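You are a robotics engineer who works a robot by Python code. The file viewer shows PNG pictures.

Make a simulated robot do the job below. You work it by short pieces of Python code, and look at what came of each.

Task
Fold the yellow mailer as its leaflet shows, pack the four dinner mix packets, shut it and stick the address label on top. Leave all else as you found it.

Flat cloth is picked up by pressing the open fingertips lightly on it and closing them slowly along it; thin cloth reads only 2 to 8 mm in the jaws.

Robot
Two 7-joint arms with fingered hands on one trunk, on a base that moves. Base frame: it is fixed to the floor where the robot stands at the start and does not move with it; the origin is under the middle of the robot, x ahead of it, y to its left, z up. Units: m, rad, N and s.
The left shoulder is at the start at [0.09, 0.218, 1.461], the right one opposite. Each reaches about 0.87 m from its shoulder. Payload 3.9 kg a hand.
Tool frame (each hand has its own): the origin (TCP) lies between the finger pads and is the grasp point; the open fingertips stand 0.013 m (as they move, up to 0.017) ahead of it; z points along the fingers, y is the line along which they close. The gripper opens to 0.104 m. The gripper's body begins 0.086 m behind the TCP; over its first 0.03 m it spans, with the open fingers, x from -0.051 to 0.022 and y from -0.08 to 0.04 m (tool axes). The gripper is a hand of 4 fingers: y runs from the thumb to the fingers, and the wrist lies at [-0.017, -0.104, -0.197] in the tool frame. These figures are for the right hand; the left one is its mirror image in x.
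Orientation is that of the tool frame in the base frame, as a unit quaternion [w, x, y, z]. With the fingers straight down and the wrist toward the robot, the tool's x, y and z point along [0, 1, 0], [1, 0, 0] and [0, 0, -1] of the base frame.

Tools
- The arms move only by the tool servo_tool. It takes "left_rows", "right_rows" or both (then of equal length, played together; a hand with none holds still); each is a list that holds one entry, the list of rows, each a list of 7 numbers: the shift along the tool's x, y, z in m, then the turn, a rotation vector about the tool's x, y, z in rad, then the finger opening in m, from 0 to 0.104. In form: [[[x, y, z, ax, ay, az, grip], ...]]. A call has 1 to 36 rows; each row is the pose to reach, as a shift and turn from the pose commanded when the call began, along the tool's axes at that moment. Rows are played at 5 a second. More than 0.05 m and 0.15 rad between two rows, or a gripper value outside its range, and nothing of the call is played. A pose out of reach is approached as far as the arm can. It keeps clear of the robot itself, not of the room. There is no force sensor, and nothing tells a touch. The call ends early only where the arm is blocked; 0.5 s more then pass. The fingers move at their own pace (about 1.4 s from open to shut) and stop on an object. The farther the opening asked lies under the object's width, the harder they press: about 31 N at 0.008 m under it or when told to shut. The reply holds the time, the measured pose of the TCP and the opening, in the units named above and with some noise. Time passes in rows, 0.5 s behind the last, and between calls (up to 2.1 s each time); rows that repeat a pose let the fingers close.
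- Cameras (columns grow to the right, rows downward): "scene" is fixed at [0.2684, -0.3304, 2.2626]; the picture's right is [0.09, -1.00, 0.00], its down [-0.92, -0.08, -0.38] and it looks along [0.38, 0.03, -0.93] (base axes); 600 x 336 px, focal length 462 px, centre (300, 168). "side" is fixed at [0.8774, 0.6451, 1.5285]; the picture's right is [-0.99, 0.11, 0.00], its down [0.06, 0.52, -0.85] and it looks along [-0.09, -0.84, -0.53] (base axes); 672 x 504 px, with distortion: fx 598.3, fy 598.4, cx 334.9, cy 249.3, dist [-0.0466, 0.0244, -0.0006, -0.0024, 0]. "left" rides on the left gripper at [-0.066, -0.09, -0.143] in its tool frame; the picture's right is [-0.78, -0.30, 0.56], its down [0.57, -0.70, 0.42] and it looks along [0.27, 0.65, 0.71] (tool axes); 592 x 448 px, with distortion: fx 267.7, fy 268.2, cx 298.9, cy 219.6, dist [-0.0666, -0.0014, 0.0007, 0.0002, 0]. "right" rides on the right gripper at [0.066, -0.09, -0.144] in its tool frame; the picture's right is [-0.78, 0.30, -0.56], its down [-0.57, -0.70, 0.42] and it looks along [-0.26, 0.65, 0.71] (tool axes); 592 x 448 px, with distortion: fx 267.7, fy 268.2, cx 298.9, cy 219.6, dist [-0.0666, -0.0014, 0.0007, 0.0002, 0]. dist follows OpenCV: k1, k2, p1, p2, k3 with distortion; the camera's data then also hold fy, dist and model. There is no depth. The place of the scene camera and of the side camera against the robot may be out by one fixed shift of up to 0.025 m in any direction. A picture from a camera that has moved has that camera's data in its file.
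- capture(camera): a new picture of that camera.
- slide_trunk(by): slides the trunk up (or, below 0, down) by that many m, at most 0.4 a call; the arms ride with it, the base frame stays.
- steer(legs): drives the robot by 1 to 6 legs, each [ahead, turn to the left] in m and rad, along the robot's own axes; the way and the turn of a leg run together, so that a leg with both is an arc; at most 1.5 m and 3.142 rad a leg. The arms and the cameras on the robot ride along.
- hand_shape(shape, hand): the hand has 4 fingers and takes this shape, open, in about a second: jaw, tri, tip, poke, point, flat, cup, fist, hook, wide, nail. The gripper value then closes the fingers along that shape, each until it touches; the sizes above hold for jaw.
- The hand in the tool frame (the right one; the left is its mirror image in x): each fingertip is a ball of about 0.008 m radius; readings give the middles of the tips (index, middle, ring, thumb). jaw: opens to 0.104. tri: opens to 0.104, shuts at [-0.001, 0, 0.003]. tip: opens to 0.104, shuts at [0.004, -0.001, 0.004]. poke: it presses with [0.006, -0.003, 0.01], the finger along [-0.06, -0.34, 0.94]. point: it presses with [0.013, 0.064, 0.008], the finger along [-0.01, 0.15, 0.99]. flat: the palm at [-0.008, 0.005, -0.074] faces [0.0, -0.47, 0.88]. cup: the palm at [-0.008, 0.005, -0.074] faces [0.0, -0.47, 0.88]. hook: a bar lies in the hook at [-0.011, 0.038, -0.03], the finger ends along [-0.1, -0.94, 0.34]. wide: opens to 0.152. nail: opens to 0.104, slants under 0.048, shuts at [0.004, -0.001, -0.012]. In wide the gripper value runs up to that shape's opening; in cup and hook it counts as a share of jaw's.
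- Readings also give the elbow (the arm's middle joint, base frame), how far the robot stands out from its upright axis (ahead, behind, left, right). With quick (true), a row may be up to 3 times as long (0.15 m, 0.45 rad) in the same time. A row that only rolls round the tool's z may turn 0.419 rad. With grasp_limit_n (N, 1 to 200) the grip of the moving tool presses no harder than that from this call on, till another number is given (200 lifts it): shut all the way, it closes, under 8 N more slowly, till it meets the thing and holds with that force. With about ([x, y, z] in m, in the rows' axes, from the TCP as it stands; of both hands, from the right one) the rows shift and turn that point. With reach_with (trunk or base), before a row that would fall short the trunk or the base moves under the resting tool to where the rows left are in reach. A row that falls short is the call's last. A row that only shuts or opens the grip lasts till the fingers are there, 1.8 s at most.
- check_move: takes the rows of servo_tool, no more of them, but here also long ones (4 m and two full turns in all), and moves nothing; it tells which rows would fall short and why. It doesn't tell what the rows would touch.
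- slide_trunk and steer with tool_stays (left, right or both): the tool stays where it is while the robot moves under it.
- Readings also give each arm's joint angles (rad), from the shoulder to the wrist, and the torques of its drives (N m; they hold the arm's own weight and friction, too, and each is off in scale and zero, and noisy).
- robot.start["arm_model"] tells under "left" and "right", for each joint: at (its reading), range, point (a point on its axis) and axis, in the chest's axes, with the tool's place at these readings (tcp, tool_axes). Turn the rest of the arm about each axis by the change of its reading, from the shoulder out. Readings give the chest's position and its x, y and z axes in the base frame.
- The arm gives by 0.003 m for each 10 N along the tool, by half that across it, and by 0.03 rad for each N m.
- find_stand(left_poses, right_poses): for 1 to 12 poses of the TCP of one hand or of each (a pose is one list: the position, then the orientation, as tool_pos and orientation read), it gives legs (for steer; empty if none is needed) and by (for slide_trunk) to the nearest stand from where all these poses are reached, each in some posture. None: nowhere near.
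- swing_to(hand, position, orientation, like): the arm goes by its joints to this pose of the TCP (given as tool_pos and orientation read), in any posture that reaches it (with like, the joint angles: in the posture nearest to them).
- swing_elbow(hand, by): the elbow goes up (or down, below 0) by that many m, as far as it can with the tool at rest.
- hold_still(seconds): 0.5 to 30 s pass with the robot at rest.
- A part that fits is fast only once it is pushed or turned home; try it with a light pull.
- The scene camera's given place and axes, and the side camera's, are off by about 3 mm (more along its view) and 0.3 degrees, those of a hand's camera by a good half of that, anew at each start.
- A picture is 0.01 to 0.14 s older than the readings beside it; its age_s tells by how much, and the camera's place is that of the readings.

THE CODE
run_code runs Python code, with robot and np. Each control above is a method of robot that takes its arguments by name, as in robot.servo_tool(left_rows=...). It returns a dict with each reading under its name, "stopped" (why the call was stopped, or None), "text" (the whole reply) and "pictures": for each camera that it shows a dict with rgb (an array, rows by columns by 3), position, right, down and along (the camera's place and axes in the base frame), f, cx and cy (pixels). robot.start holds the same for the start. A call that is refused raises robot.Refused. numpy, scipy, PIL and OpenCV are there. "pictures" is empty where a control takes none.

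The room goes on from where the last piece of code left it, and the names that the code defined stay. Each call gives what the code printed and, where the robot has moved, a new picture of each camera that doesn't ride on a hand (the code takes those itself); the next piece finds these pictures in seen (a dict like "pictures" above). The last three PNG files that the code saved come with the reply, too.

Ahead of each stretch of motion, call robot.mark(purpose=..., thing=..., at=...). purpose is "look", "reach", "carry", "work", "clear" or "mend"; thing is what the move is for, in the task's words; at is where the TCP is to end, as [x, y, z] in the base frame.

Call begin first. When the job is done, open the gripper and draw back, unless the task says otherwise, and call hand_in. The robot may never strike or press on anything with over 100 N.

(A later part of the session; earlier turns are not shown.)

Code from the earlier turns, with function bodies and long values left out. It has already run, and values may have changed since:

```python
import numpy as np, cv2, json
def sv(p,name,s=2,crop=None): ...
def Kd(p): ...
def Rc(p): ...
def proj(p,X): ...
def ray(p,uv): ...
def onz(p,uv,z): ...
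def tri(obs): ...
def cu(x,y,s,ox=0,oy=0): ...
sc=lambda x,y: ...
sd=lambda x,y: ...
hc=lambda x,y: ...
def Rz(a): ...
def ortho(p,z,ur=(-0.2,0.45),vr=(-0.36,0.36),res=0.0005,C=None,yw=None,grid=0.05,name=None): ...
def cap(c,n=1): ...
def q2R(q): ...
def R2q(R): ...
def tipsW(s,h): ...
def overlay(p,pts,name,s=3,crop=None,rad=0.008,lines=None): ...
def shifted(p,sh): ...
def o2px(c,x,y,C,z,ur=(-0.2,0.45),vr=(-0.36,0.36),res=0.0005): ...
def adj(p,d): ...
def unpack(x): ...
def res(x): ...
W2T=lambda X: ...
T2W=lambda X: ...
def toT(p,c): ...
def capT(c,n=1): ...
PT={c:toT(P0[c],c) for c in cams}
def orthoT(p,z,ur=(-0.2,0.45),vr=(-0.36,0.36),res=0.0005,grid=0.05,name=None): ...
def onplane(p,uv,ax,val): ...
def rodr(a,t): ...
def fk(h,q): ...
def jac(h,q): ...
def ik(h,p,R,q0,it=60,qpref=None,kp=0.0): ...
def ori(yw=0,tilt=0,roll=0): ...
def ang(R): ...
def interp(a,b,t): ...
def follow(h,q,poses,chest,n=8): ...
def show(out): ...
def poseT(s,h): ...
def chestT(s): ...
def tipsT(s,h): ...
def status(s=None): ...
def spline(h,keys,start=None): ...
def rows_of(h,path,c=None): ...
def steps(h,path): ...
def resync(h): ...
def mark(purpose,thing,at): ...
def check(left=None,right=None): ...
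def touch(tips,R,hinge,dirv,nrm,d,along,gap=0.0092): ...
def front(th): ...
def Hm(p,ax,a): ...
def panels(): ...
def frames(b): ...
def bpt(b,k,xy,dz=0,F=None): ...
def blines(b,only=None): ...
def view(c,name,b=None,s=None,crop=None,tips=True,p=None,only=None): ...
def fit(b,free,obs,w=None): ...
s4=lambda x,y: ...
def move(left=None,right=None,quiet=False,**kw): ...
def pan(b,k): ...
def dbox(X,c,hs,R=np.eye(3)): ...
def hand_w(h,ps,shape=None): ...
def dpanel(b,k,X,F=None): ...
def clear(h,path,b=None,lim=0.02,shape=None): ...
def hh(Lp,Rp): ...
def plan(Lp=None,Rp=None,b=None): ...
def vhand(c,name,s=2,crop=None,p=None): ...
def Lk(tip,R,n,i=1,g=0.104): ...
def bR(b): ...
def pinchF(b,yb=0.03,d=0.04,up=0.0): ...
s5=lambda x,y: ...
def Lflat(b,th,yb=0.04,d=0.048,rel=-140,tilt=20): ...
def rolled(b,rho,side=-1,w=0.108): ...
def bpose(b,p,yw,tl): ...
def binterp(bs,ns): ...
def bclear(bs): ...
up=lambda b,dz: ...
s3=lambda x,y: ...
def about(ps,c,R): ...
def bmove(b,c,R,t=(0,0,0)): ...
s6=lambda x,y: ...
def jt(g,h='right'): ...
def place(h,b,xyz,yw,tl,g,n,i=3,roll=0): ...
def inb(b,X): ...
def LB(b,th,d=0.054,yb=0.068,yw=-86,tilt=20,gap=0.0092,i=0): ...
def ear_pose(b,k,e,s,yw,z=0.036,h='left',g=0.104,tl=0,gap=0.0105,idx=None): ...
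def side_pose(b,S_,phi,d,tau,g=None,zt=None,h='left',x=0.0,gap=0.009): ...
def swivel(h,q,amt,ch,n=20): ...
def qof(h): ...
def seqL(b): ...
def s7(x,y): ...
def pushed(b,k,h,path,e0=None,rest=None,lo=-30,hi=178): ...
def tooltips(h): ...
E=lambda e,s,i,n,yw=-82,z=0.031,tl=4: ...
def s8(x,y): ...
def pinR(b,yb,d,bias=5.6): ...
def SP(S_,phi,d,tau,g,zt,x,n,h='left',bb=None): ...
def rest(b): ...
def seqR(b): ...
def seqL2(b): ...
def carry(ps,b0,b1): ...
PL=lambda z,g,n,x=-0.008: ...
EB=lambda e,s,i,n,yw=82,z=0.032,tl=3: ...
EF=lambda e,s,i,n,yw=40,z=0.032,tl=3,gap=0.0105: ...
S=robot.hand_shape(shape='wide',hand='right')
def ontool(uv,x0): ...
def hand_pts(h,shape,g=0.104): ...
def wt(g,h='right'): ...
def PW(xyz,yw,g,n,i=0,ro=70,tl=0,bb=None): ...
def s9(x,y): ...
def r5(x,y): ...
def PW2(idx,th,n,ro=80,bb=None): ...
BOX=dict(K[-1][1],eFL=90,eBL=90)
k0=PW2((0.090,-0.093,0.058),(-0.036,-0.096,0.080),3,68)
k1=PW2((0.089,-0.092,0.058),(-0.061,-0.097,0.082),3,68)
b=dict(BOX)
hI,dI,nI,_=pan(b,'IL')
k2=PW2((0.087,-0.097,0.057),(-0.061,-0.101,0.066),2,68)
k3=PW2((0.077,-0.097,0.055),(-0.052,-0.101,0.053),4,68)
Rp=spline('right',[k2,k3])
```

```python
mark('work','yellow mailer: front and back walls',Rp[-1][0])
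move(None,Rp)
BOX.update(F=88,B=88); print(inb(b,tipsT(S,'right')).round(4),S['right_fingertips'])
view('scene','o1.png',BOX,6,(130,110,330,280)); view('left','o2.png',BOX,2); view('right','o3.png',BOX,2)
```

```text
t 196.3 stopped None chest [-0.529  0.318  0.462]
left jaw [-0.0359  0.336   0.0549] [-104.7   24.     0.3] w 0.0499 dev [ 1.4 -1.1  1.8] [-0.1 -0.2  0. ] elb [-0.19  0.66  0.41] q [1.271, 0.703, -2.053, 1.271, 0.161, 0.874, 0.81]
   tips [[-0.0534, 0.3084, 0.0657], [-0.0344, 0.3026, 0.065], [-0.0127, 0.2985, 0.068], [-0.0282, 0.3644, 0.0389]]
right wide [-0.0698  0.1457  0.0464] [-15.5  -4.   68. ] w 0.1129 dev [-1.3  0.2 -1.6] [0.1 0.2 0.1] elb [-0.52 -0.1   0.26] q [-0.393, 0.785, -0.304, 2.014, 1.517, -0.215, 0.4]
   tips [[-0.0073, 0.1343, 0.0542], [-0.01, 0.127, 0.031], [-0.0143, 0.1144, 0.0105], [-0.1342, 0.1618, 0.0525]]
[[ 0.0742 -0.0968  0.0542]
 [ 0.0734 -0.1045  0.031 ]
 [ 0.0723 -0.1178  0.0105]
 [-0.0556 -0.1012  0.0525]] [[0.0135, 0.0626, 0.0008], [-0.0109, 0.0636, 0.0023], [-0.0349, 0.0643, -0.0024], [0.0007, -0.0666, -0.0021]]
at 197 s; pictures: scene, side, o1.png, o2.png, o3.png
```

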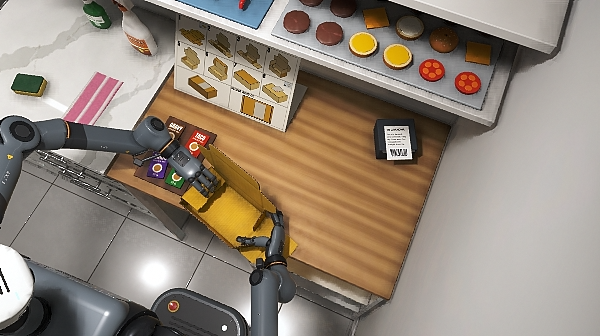

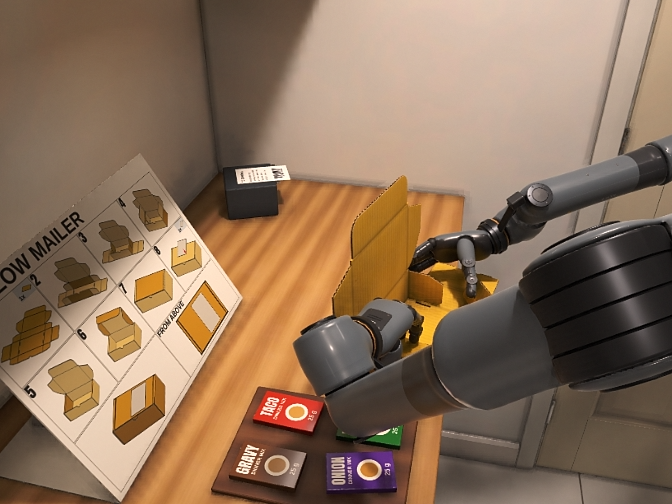

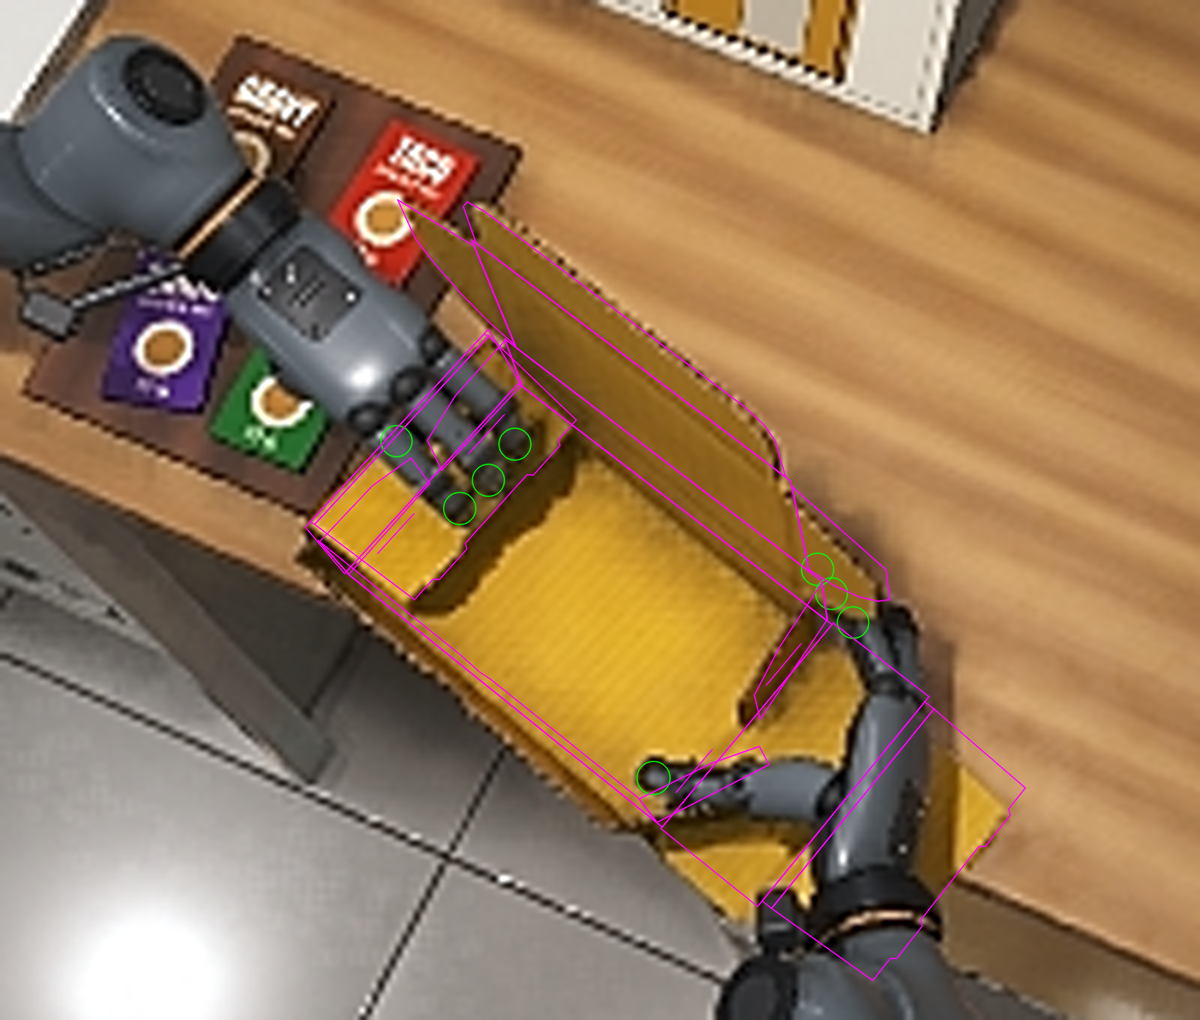

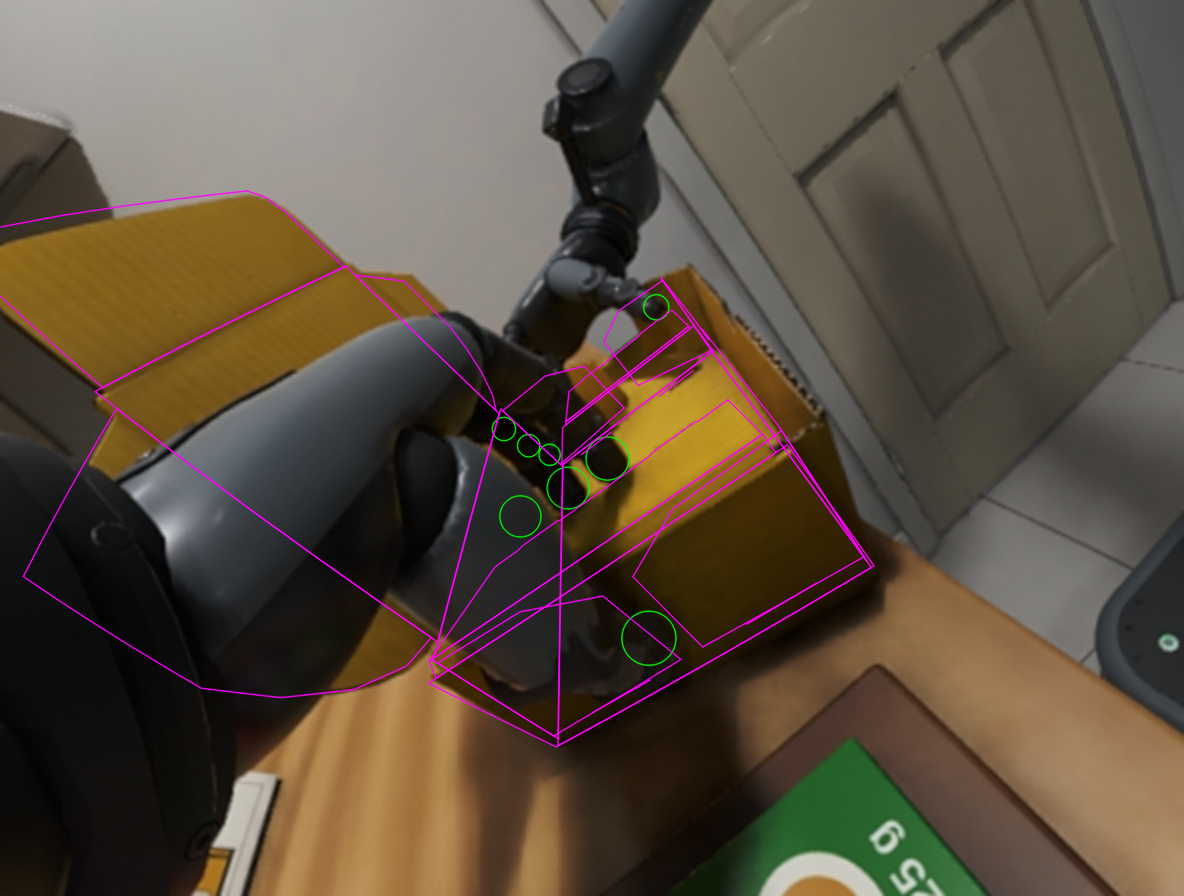

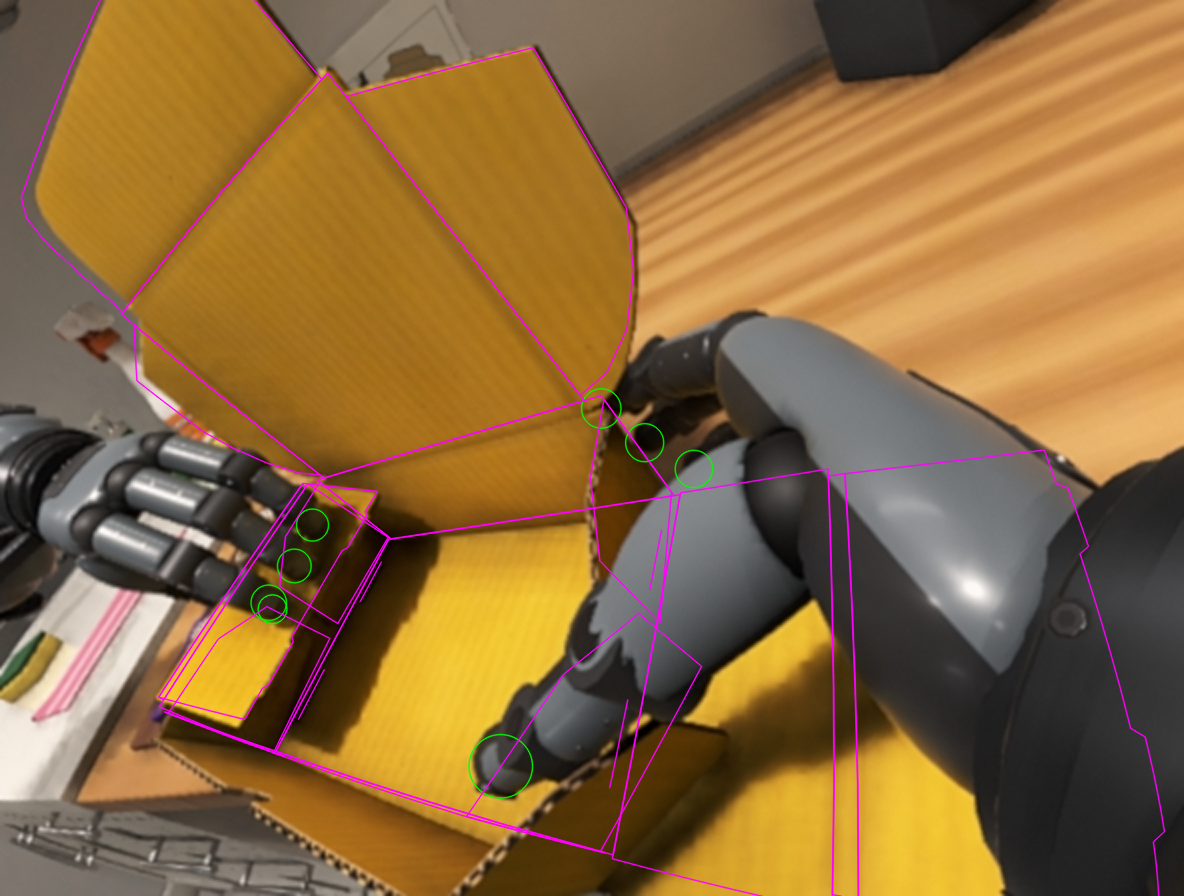

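```python
fit(BOX,['x','y','yaw','B','F','SL','IL','eFR'],[('right','lid',(0.258,-0.097),hc(324,68)),('right','lid',(0.258,0.097),hc(132,307)),('right','F',(-0.129,0.105),hc(160,743)),('right','IL',(-0.0605,0.2385),hc(240,728)),('right','IL',(0.0605,0.2385),hc(372,497)),('right','IL',(-0.064,0.177),hc(157,703)),('right','eFR',(-0.069,-0.167),hc(727,757)),('right','base',(-0.0665,0.105),hc(274,753)),
 ('left','SL',(-0.0675,0.108),hc(876,573)),('left','SL',(-0.0675,0.171),hc(795,452)),('left','F',(-0.129,0.105),hc(823,412)),('left','F',(-0.129,-0.105),hc(691,266)),('scene','IR',(0.0605,-0.2385),s9(1012,808)),('scene','IL',(-0.0605,0.2385),s9(408,600)),('scene','F',(-0.129,-0.105),s9(615,830))])
b=dict(BOX); print(inb(b,tipsT(S,'left')).round(4)); print(inb(b,tipsT(S,'right')).round(4))
t=inb(b,tipsT(S,'right'))
PR=lambda z,g,n,x=-0.008:place('right',b,(x,-0.03,z),20,-3,g,n,1)
Rp=spline('right',[PW2(t[0]+[0.009,-0.004,0.003],t[3]+[0,-0.002,0.027],3,68),PW2((0.088,-0.15,0.064),(-0.045,-0.15,0.084),3,66),place('right',b,(-0.02,-0.16,0.125),8,-6,0.1,6,None,36),place('right',b,(-0.008,-0.04,0.11),20,-3,0.1,7,1),PR(0.024,0.1,5)])
plan(None,Rp,b); clear('right',Rp[3:],dict(b,eFR=65,B=83)); show(follow('right',qof('right'),Rp,chestT(S),2)[2::4])
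```

```text
{'x': -0.0612, 'y': 0.2486, 'yaw': -17.0, 'B': 86.0, 'F': 78.2, 'SL': 83.3, 'IL': 60.6, 'eFR': 45.1} res [2.  1.  5.8 0.7 2.7 3.  2.1 0.4 2.8 0.4 0.8 4.3 1.6 0.8 2.4]
[[-0.0101  0.0595  0.0657]
 [ 0.0098  0.0595  0.065 ]
 [ 0.0317  0.0619  0.068 ]
 [-0.0024  0.1204  0.0389]]
[[ 0.085  -0.0935  0.0542]
 [ 0.0846 -0.1013  0.031 ]
 [ 0.0842 -0.1146  0.0105]
 [-0.0444 -0.1043  0.0525]]
right n 24 steps [0.025 0.129]
  err 0.013 ymin -0.19 marg 0.03
  q [ 1.51  0.85 -2.42  2.26  0.11 -1.1   2.44] err 0.000 elb [-0.17 -0.03  0.48] wr [-0.23  0.21  0.23] ymin -0.03 marg 0.15 j3
every row is in reach
right 
  right near: table 4mm(rtip@0), base 12mm(rtip@1), B 9mm(mtip@0), lid 12mm(itip@0), eFR 5mm(tm@0), eBR 9mm(mtip@0), SR 10mm(rtip@1), wR 6mm(itip@8), rR 14mm(rtip@5), IR 15mm(rtip@5)
  hand-hand (np.float64(0.048), 'itip', 'ipip', 23)
  right near: table 9mm(rtip@0), B 12mm(itip@0), lid 16mm(itip@0), eFR 7mm(ttip@0), eBR 12mm(itip@0), SR 11mm(rtip@0), wR 10mm(itip@4), rR 14mm(rtip@2), IR 15mm(rtip@2), base 13mm(itip@20)
  q [-0.41  0.74 -0.27  2.07  1.18 -0.38  0.84] err 0.000 elb [-0.53 -0.09  0.25] wr [-0.21 -0.01  0.14] ymin -0.09 marg 0.45 j4
  q [-0.56  0.8  -0.15  2.16  1.15 -0.37  0.86] err 0.000 elb [-0.56 -0.1   0.28] wr [-0.24 -0.04  0.17] ymin -0.10 marg 0.35 j4
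  q [-0.63  0.91 -0.07  2.42  0.78 -0.68  0.98] err 0.000 elb [-0.57 -0.12  0.31] wr [-0.24 -0.02  0.27] ymin -0.12 marg 0.10 j4
  q [ 1.49  1.64 -2.44  2.48 -0.17 -0.65  2.29] err 0.000 elb [-0.34 -0.17  0.53] wr [-0.23  0.08  0.31] ymin -0.18 marg 0.03 j4
  q [ 1.73  1.04 -2.44  2.48  0.23 -1.07  2.32] err 0.009 elb [-0.2  -0.05  0.55] wr [-0.23  0.2   0.31] ymin -0.06 marg 0.03 j4
  q [ 1.62  0.8  -2.5   2.29  0.13 -1.07  2.53] err 0.000 elb [-0.16 -0.01  0.51] wr [-0.23  0.21  0.24] ymin -0.01 marg 0.07 j3
at 197 s; pictures: scene, side
```

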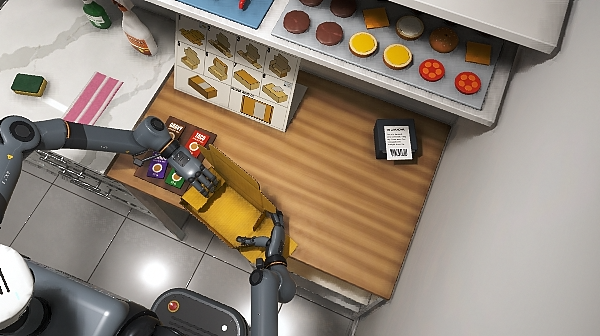

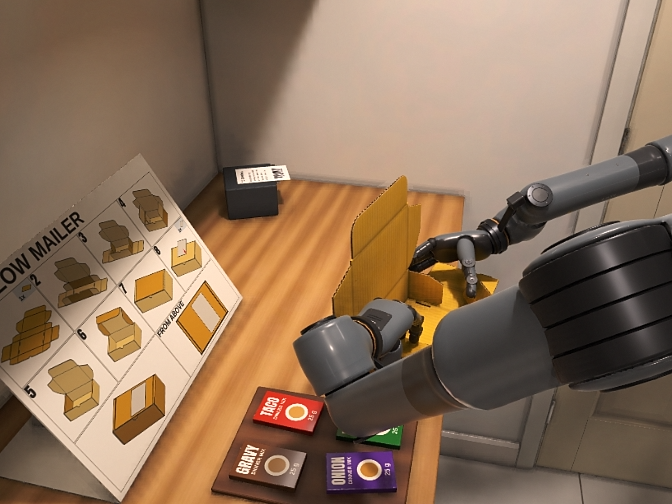

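```python
PR=lambda z,g,n,x=-0.008,yw=22:place('right',b,(x,-0.03,z),yw,-3,g,n,1)
Rp=spline('right',[PW2(t[0]+[0.009,-0.004,0.003],t[3]+[0,-0.002,0.027],3,68),PW2((0.088,-0.15,0.064),(-0.045,-0.15,0.084),3,66),place('right',b,(0.04,-0.15,0.098),10,-6,0.1,5,1,42),place('right',b,(0.012,-0.06,0.085),22,-3,0.1,6,1,20),place('right',b,(-0.006,-0.032,0.05),22,-3,0.1,3,1,5),PR(0.022,0.1,3)])
plan(None,Rp,b); clear('right',Rp[3:],dict(b,eFR=65,B=83)); show(follow('right',qof('right'),Rp,chestT(S),2)[6::2])
```

```text
right n 23 steps [0.024 0.132]
  err 0.000 ymin -0.14 marg 0.09
  q [-0.08  0.67 -0.91  2.2  -0.18 -1.27  1.04] err 0.000 elb [-0.45 -0.06  0.22] wr [-0.23  0.2   0.23] ymin -0.06 marg 0.32 j4
every row is in reach
right 
  right near: table 4mm(rtip@0), base 11mm(mtip@22), B 9mm(mtip@0), lid 12mm(itip@0), eFR 5mm(tm@0), eBR 9mm(mtip@0), SR 9mm(rtip@1), wR 7mm(itip@7), rR 14mm(rtip@5), IR 15mm(rtip@5)
  hand-hand (np.float64(0.048), 'itip', 'ipip', 22)
  right near: table 9mm(rtip@0), B 12mm(itip@0), lid 16mm(itip@0), eFR 7mm(ttip@0), eBR 12mm(itip@0), SR 11mm(rtip@0), wR 8mm(itip@4), rR 14mm(rtip@2), IR 15mm(rtip@2), base 11mm(mtip@19)
  q [-0.56  0.81 -0.15  2.16  1.16 -0.37  0.85] err 0.000 elb [-0.56 -0.11  0.29] wr [-0.24 -0.04  0.17] ymin -0.11 marg 0.35 j4
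  q [-0.61  0.88 -0.1   2.29  1.   -0.5   0.89] err 0.000 elb [-0.57 -0.12  0.31] wr [-0.24 -0.04  0.22] ymin -0.12 marg 0.22 j4
  q [-0.6   0.96 -0.09  2.39  0.87 -0.63  0.89] err 0.000 elb [-0.56 -0.13  0.32] wr [-0.23 -0.03  0.26] ymin -0.13 marg 0.13 j4
  q [-0.52  0.97 -0.18  2.41  0.72 -0.73  0.9 ] err 0.000 elb [-0.54 -0.14  0.31] wr [-0.22  0.    0.27] ymin -0.14 marg 0.10 j4
  q [-0.39  0.93 -0.35  2.43  0.52 -0.85  0.93] err 0.000 elb [-0.52 -0.13  0.29] wr [-0.21  0.05  0.28] ymin -0.13 marg 0.09 j4
  q [-0.27  0.85 -0.53  2.42  0.29 -1.01  0.97] err 0.000 elb [-0.49 -0.11  0.26] wr [-0.21  0.1   0.28] ymin -0.12 marg 0.10 j4
  q [-0.15  0.74 -0.75  2.34  0.01 -1.21  1.01] err 0.000 elb [-0.47 -0.08  0.24] wr [-0.22  0.16  0.27] ymin -0.09 marg 0.17 j4
  q [-0.1   0.68 -0.86  2.25 -0.13 -1.27  1.02] err 0.000 elb [-0.46 -0.07  0.22] wr [-0.23  0.19  0.25] ymin -0.07 marg 0.26 j4
  q [-0.09  0.66 -0.9   2.2  -0.18 -1.27  1.03] err 0.000 elb [-0.45 -0.06  0.22] wr [-0.23  0.2   0.23] ymin -0.06 marg 0.32 j4
at 197 s; pictures: scene, side
```

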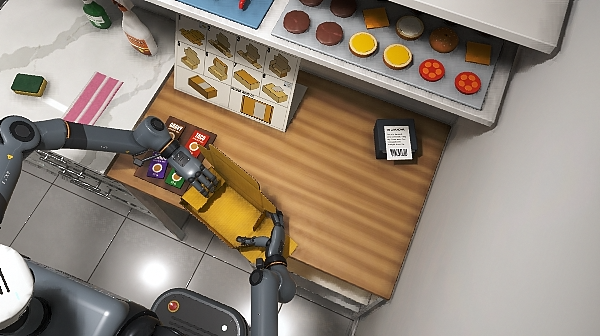

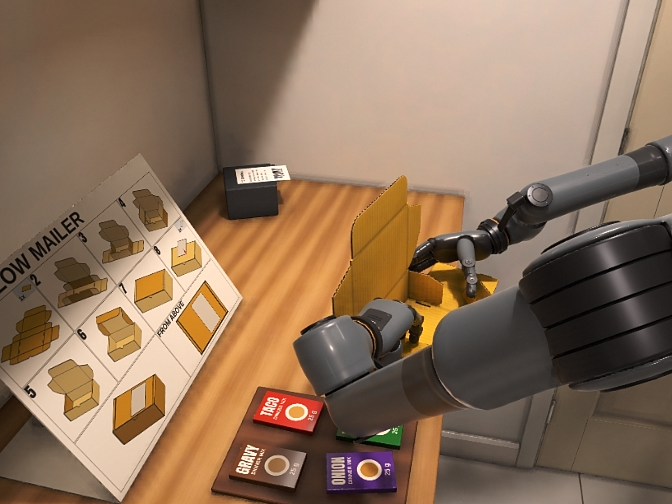

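```python
import inspect
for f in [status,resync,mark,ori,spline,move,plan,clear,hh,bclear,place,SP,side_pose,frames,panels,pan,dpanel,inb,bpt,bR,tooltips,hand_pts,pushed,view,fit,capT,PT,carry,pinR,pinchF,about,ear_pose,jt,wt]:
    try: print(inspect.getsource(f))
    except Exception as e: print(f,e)
print(b)
status()
```

```text
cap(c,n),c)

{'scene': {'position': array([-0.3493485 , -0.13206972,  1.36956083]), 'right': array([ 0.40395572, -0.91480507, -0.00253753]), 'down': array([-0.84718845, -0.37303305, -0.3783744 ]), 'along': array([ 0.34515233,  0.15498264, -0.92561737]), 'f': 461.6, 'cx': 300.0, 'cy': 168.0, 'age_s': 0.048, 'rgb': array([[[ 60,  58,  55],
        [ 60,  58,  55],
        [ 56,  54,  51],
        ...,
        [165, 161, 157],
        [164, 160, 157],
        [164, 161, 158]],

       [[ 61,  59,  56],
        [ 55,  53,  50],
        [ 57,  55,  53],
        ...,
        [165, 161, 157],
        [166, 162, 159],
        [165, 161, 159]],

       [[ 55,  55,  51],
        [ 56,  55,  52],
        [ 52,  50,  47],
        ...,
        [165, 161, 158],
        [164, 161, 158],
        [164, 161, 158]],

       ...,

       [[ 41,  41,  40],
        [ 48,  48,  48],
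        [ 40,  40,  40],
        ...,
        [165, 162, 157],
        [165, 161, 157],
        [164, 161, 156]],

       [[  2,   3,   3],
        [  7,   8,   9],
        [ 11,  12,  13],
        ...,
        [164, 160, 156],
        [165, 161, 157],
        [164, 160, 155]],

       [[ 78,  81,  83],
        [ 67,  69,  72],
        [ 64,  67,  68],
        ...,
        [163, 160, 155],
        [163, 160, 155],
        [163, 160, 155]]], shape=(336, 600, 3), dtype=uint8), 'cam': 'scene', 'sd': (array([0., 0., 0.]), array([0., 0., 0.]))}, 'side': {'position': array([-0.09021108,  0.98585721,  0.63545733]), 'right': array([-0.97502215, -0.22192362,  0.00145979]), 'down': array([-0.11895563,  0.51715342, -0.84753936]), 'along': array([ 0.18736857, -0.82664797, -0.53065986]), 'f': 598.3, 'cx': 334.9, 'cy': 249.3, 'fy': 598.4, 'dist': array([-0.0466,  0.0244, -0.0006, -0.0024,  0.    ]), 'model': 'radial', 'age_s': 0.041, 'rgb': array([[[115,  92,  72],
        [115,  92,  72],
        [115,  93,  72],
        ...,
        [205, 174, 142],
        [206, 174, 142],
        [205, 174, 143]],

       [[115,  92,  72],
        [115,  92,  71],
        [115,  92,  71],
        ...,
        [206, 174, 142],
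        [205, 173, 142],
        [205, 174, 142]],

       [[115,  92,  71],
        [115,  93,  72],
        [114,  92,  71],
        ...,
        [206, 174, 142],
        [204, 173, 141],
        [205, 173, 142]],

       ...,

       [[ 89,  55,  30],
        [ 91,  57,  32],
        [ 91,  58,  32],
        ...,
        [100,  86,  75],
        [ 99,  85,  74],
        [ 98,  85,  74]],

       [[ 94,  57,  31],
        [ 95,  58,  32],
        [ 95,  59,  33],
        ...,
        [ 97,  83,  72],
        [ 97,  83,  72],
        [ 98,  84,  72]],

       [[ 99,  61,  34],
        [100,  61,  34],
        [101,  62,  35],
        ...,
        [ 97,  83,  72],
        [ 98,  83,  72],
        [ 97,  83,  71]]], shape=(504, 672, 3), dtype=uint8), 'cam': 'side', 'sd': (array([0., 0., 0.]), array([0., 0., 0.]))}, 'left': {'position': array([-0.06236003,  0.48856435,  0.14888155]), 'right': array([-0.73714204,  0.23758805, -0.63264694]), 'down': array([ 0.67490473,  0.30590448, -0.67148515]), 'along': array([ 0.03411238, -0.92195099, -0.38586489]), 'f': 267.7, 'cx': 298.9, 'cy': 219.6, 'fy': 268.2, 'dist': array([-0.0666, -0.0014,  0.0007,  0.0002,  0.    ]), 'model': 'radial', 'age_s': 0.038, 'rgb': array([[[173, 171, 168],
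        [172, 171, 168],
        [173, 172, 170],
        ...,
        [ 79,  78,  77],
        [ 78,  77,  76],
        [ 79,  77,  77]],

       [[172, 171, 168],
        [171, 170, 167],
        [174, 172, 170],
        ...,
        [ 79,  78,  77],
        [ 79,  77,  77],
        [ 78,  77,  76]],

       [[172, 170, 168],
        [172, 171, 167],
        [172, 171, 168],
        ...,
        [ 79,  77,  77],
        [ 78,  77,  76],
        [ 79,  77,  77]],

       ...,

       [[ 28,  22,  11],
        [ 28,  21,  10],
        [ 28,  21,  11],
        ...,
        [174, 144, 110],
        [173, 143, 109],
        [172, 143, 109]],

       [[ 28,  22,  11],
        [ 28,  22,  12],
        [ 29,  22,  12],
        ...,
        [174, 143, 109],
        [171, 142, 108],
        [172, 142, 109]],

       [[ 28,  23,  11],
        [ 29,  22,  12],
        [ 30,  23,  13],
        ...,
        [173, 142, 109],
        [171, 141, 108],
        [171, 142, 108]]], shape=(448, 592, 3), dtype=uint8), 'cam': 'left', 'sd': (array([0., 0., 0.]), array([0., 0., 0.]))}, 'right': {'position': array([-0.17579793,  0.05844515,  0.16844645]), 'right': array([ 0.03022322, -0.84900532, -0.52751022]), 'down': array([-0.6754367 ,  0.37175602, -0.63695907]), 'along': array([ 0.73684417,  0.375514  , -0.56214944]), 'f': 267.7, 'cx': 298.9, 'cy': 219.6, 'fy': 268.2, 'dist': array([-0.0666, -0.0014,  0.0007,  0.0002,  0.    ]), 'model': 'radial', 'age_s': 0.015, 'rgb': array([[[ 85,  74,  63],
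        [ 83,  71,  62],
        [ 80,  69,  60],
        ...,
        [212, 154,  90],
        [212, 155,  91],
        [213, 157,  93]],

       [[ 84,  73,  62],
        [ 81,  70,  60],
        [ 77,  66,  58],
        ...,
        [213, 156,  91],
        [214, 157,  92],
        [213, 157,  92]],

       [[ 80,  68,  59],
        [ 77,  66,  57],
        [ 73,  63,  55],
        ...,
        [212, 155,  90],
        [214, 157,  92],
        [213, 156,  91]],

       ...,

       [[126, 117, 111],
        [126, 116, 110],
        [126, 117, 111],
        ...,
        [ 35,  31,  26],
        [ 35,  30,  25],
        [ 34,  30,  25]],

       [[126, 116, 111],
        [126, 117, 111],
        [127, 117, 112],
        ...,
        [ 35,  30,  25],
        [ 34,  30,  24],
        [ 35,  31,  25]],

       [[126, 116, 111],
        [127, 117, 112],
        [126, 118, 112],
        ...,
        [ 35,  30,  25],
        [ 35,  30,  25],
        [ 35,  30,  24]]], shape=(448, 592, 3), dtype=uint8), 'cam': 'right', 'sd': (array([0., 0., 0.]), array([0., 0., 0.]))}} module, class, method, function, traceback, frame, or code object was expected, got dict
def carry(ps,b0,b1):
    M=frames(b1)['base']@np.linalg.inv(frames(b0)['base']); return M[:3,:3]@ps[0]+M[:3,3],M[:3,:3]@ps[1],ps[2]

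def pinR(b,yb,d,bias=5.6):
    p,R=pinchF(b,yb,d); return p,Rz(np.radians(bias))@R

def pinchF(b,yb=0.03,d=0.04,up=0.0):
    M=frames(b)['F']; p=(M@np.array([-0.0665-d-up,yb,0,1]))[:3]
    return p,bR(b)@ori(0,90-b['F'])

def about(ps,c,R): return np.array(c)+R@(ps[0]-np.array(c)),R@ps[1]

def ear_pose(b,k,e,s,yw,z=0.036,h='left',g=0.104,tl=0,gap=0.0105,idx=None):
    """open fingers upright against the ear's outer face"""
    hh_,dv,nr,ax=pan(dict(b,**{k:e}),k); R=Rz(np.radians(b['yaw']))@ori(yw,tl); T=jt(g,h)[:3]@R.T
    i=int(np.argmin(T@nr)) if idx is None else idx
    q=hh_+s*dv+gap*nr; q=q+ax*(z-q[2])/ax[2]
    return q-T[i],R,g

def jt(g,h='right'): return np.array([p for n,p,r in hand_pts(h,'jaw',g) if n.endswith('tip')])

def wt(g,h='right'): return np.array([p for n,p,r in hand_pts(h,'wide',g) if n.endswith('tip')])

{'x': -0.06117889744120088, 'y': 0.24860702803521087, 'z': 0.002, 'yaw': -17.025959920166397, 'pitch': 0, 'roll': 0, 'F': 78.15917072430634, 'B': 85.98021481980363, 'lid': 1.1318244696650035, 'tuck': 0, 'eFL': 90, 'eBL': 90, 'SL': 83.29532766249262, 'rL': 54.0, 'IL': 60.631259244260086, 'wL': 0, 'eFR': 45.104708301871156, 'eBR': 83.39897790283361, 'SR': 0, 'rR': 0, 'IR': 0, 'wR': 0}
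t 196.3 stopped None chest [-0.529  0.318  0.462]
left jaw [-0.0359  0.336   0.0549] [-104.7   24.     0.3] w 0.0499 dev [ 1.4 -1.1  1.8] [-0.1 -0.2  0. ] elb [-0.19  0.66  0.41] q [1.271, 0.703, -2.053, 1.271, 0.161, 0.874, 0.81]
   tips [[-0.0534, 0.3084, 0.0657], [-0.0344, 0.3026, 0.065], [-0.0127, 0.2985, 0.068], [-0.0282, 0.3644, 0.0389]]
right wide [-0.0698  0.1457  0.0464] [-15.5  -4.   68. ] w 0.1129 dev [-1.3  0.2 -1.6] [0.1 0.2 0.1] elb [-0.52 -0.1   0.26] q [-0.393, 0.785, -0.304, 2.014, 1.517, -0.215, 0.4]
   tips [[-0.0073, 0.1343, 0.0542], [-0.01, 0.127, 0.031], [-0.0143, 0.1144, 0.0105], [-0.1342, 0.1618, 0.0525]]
at 197 s; pictures: none, as the robot has not moved
```

```python
view('scene','o1.png',b,5,(130,90,380,320))
view('side','o2.png',b,3,(260,100,600,440))
view('left','o3.png',b,2)
for r in Rp: print(r[0].round(3),ang(r[1]),round(r[2],3))
```

```text
[-0.069  0.146  0.051] [-15.6  -6.4  68. ] 0.115
[-0.069  0.146  0.056] [-15.7 -11.2  68. ] 0.121
[-0.069  0.146  0.061] [-16.3 -13.9  68. ] 0.124
[-0.072  0.134  0.063] [-17.7 -13.9  67.7] 0.123
[-0.079  0.111  0.065] [-19.4 -13.7  67. ] 0.121
[-0.086  0.099  0.067] [-20.3 -13.2  66. ] 0.118
[-0.094  0.099  0.074] [-19.5 -12.1  63.5] 0.114
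[-0.103  0.1    0.086] [-17.  -10.4  58.9] 0.11
[-0.112  0.102  0.099] [-13.6  -8.6  53.1] 0.105
[-0.119  0.104  0.11 ] [-10.  -7.  47.] 0.101
[-0.122  0.106  0.114] [-7. -6. 42.] 0.1
[-0.123  0.112  0.114] [-4.6 -5.2 38.1] 0.1
[-0.124  0.125  0.112] [-2.  -4.5 34.5] 0.1
[-0.124  0.141  0.109] [ 0.5 -3.8 31.1] 0.1
[-0.124  0.16   0.105] [ 2.7 -3.4 27.7] 0.1
[-0.125  0.177  0.101] [ 4.3 -3.1 24. ] 0.1
[-0.125  0.192  0.096] [ 5. -3. 20.] 0.1
[-0.128  0.206  0.086] [ 5.1 -3.  14.8] 0.1
[-0.132  0.219  0.071] [ 5. -3.  9.] 0.1
[-0.135  0.225  0.058] [ 5. -3.  5.] 0.1
[-0.135  0.227  0.046] [ 5.  -3.   2.6] 0.1
[-0.136  0.228  0.034] [ 5.  -3.   0.7] 0.1
[-0.136  0.228  0.029] [ 5. -3.  0.] 0.1
at 197 s; pictures: o1.png, o2.png, o3.png
```

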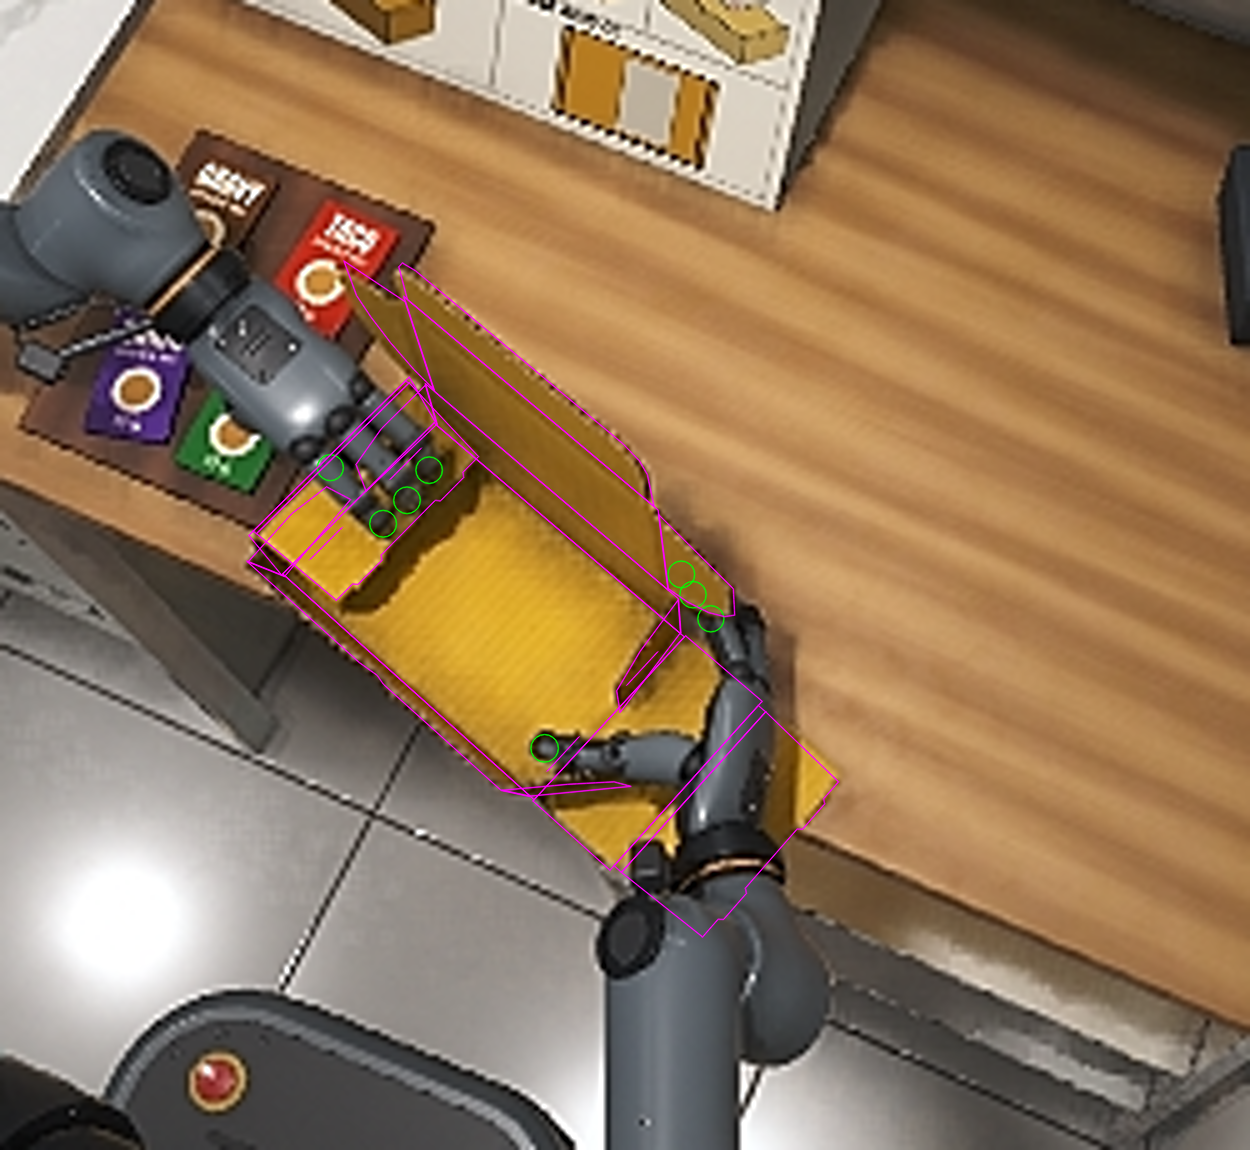

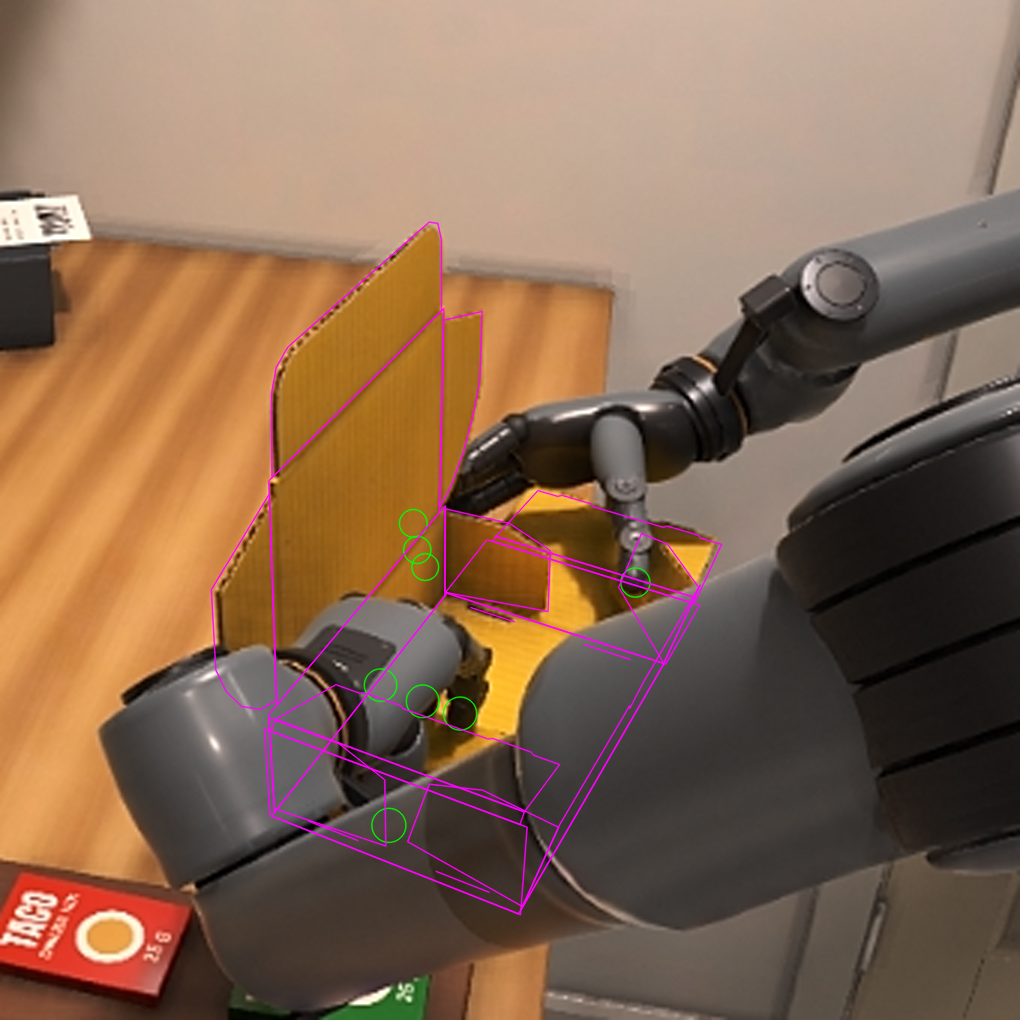

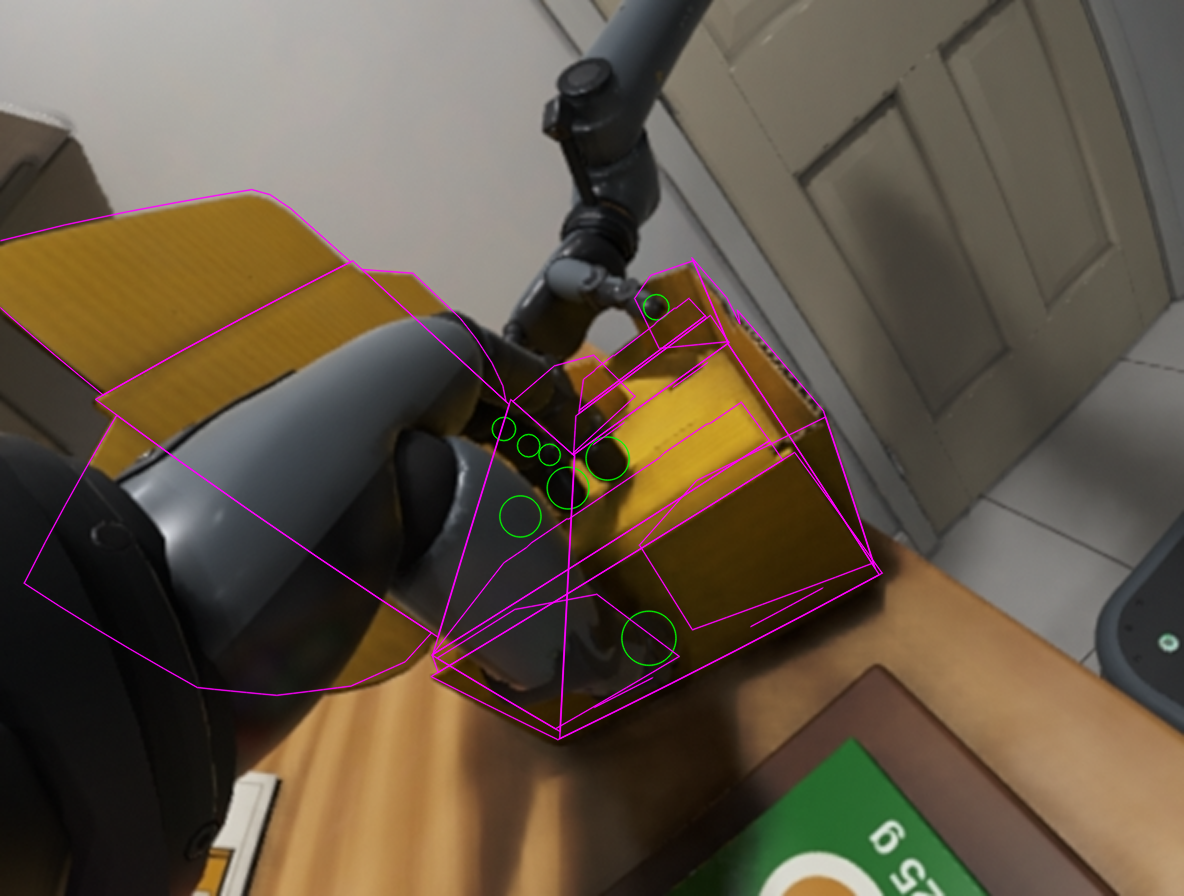

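```python
mark('reach','mailer base, to hold it down',Rp[-1][0])
move(None,Rp)
view('scene','o1.png',b,5,(130,90,380,320))
view('side','o2.png',b,3,(260,100,600,440))
view('right','o3.png',b,2)
```

```text
t 201.6 stopped None chest [-0.529  0.318  0.462]
left jaw [-0.036   0.3359  0.0548] [-104.9   24.     0.4] w 0.0506 dev [ 1.4 -1.2  1.7] [-0.1 -0.4 -0.1] elb [-0.19  0.66  0.41] q [1.271, 0.703, -2.054, 1.271, 0.161, 0.874, 0.81]
   tips [[-0.0536, 0.3083, 0.0655], [-0.0345, 0.3025, 0.0649], [-0.0129, 0.2983, 0.0679], [-0.0282, 0.3643, 0.0388]]
right wide [-0.136   0.2285  0.0299] [ 5.1 -3.4  0.2] w 0.0939 dev [0.  0.2 0.9] [0.1 0.4 0.1] elb [-0.45 -0.06  0.22] q [-0.093, 0.654, -0.895, 2.197, -0.176, -1.274, 1.023]
   tips [[-0.0834, 0.2451, 0.0233], [-0.0775, 0.223, 0.0229], [-0.0757, 0.1989, 0.0259], [-0.1954, 0.2228, 0.0306]]
at 204 s; pictures: scene, side, o1.png, o2.png, o3.png
```

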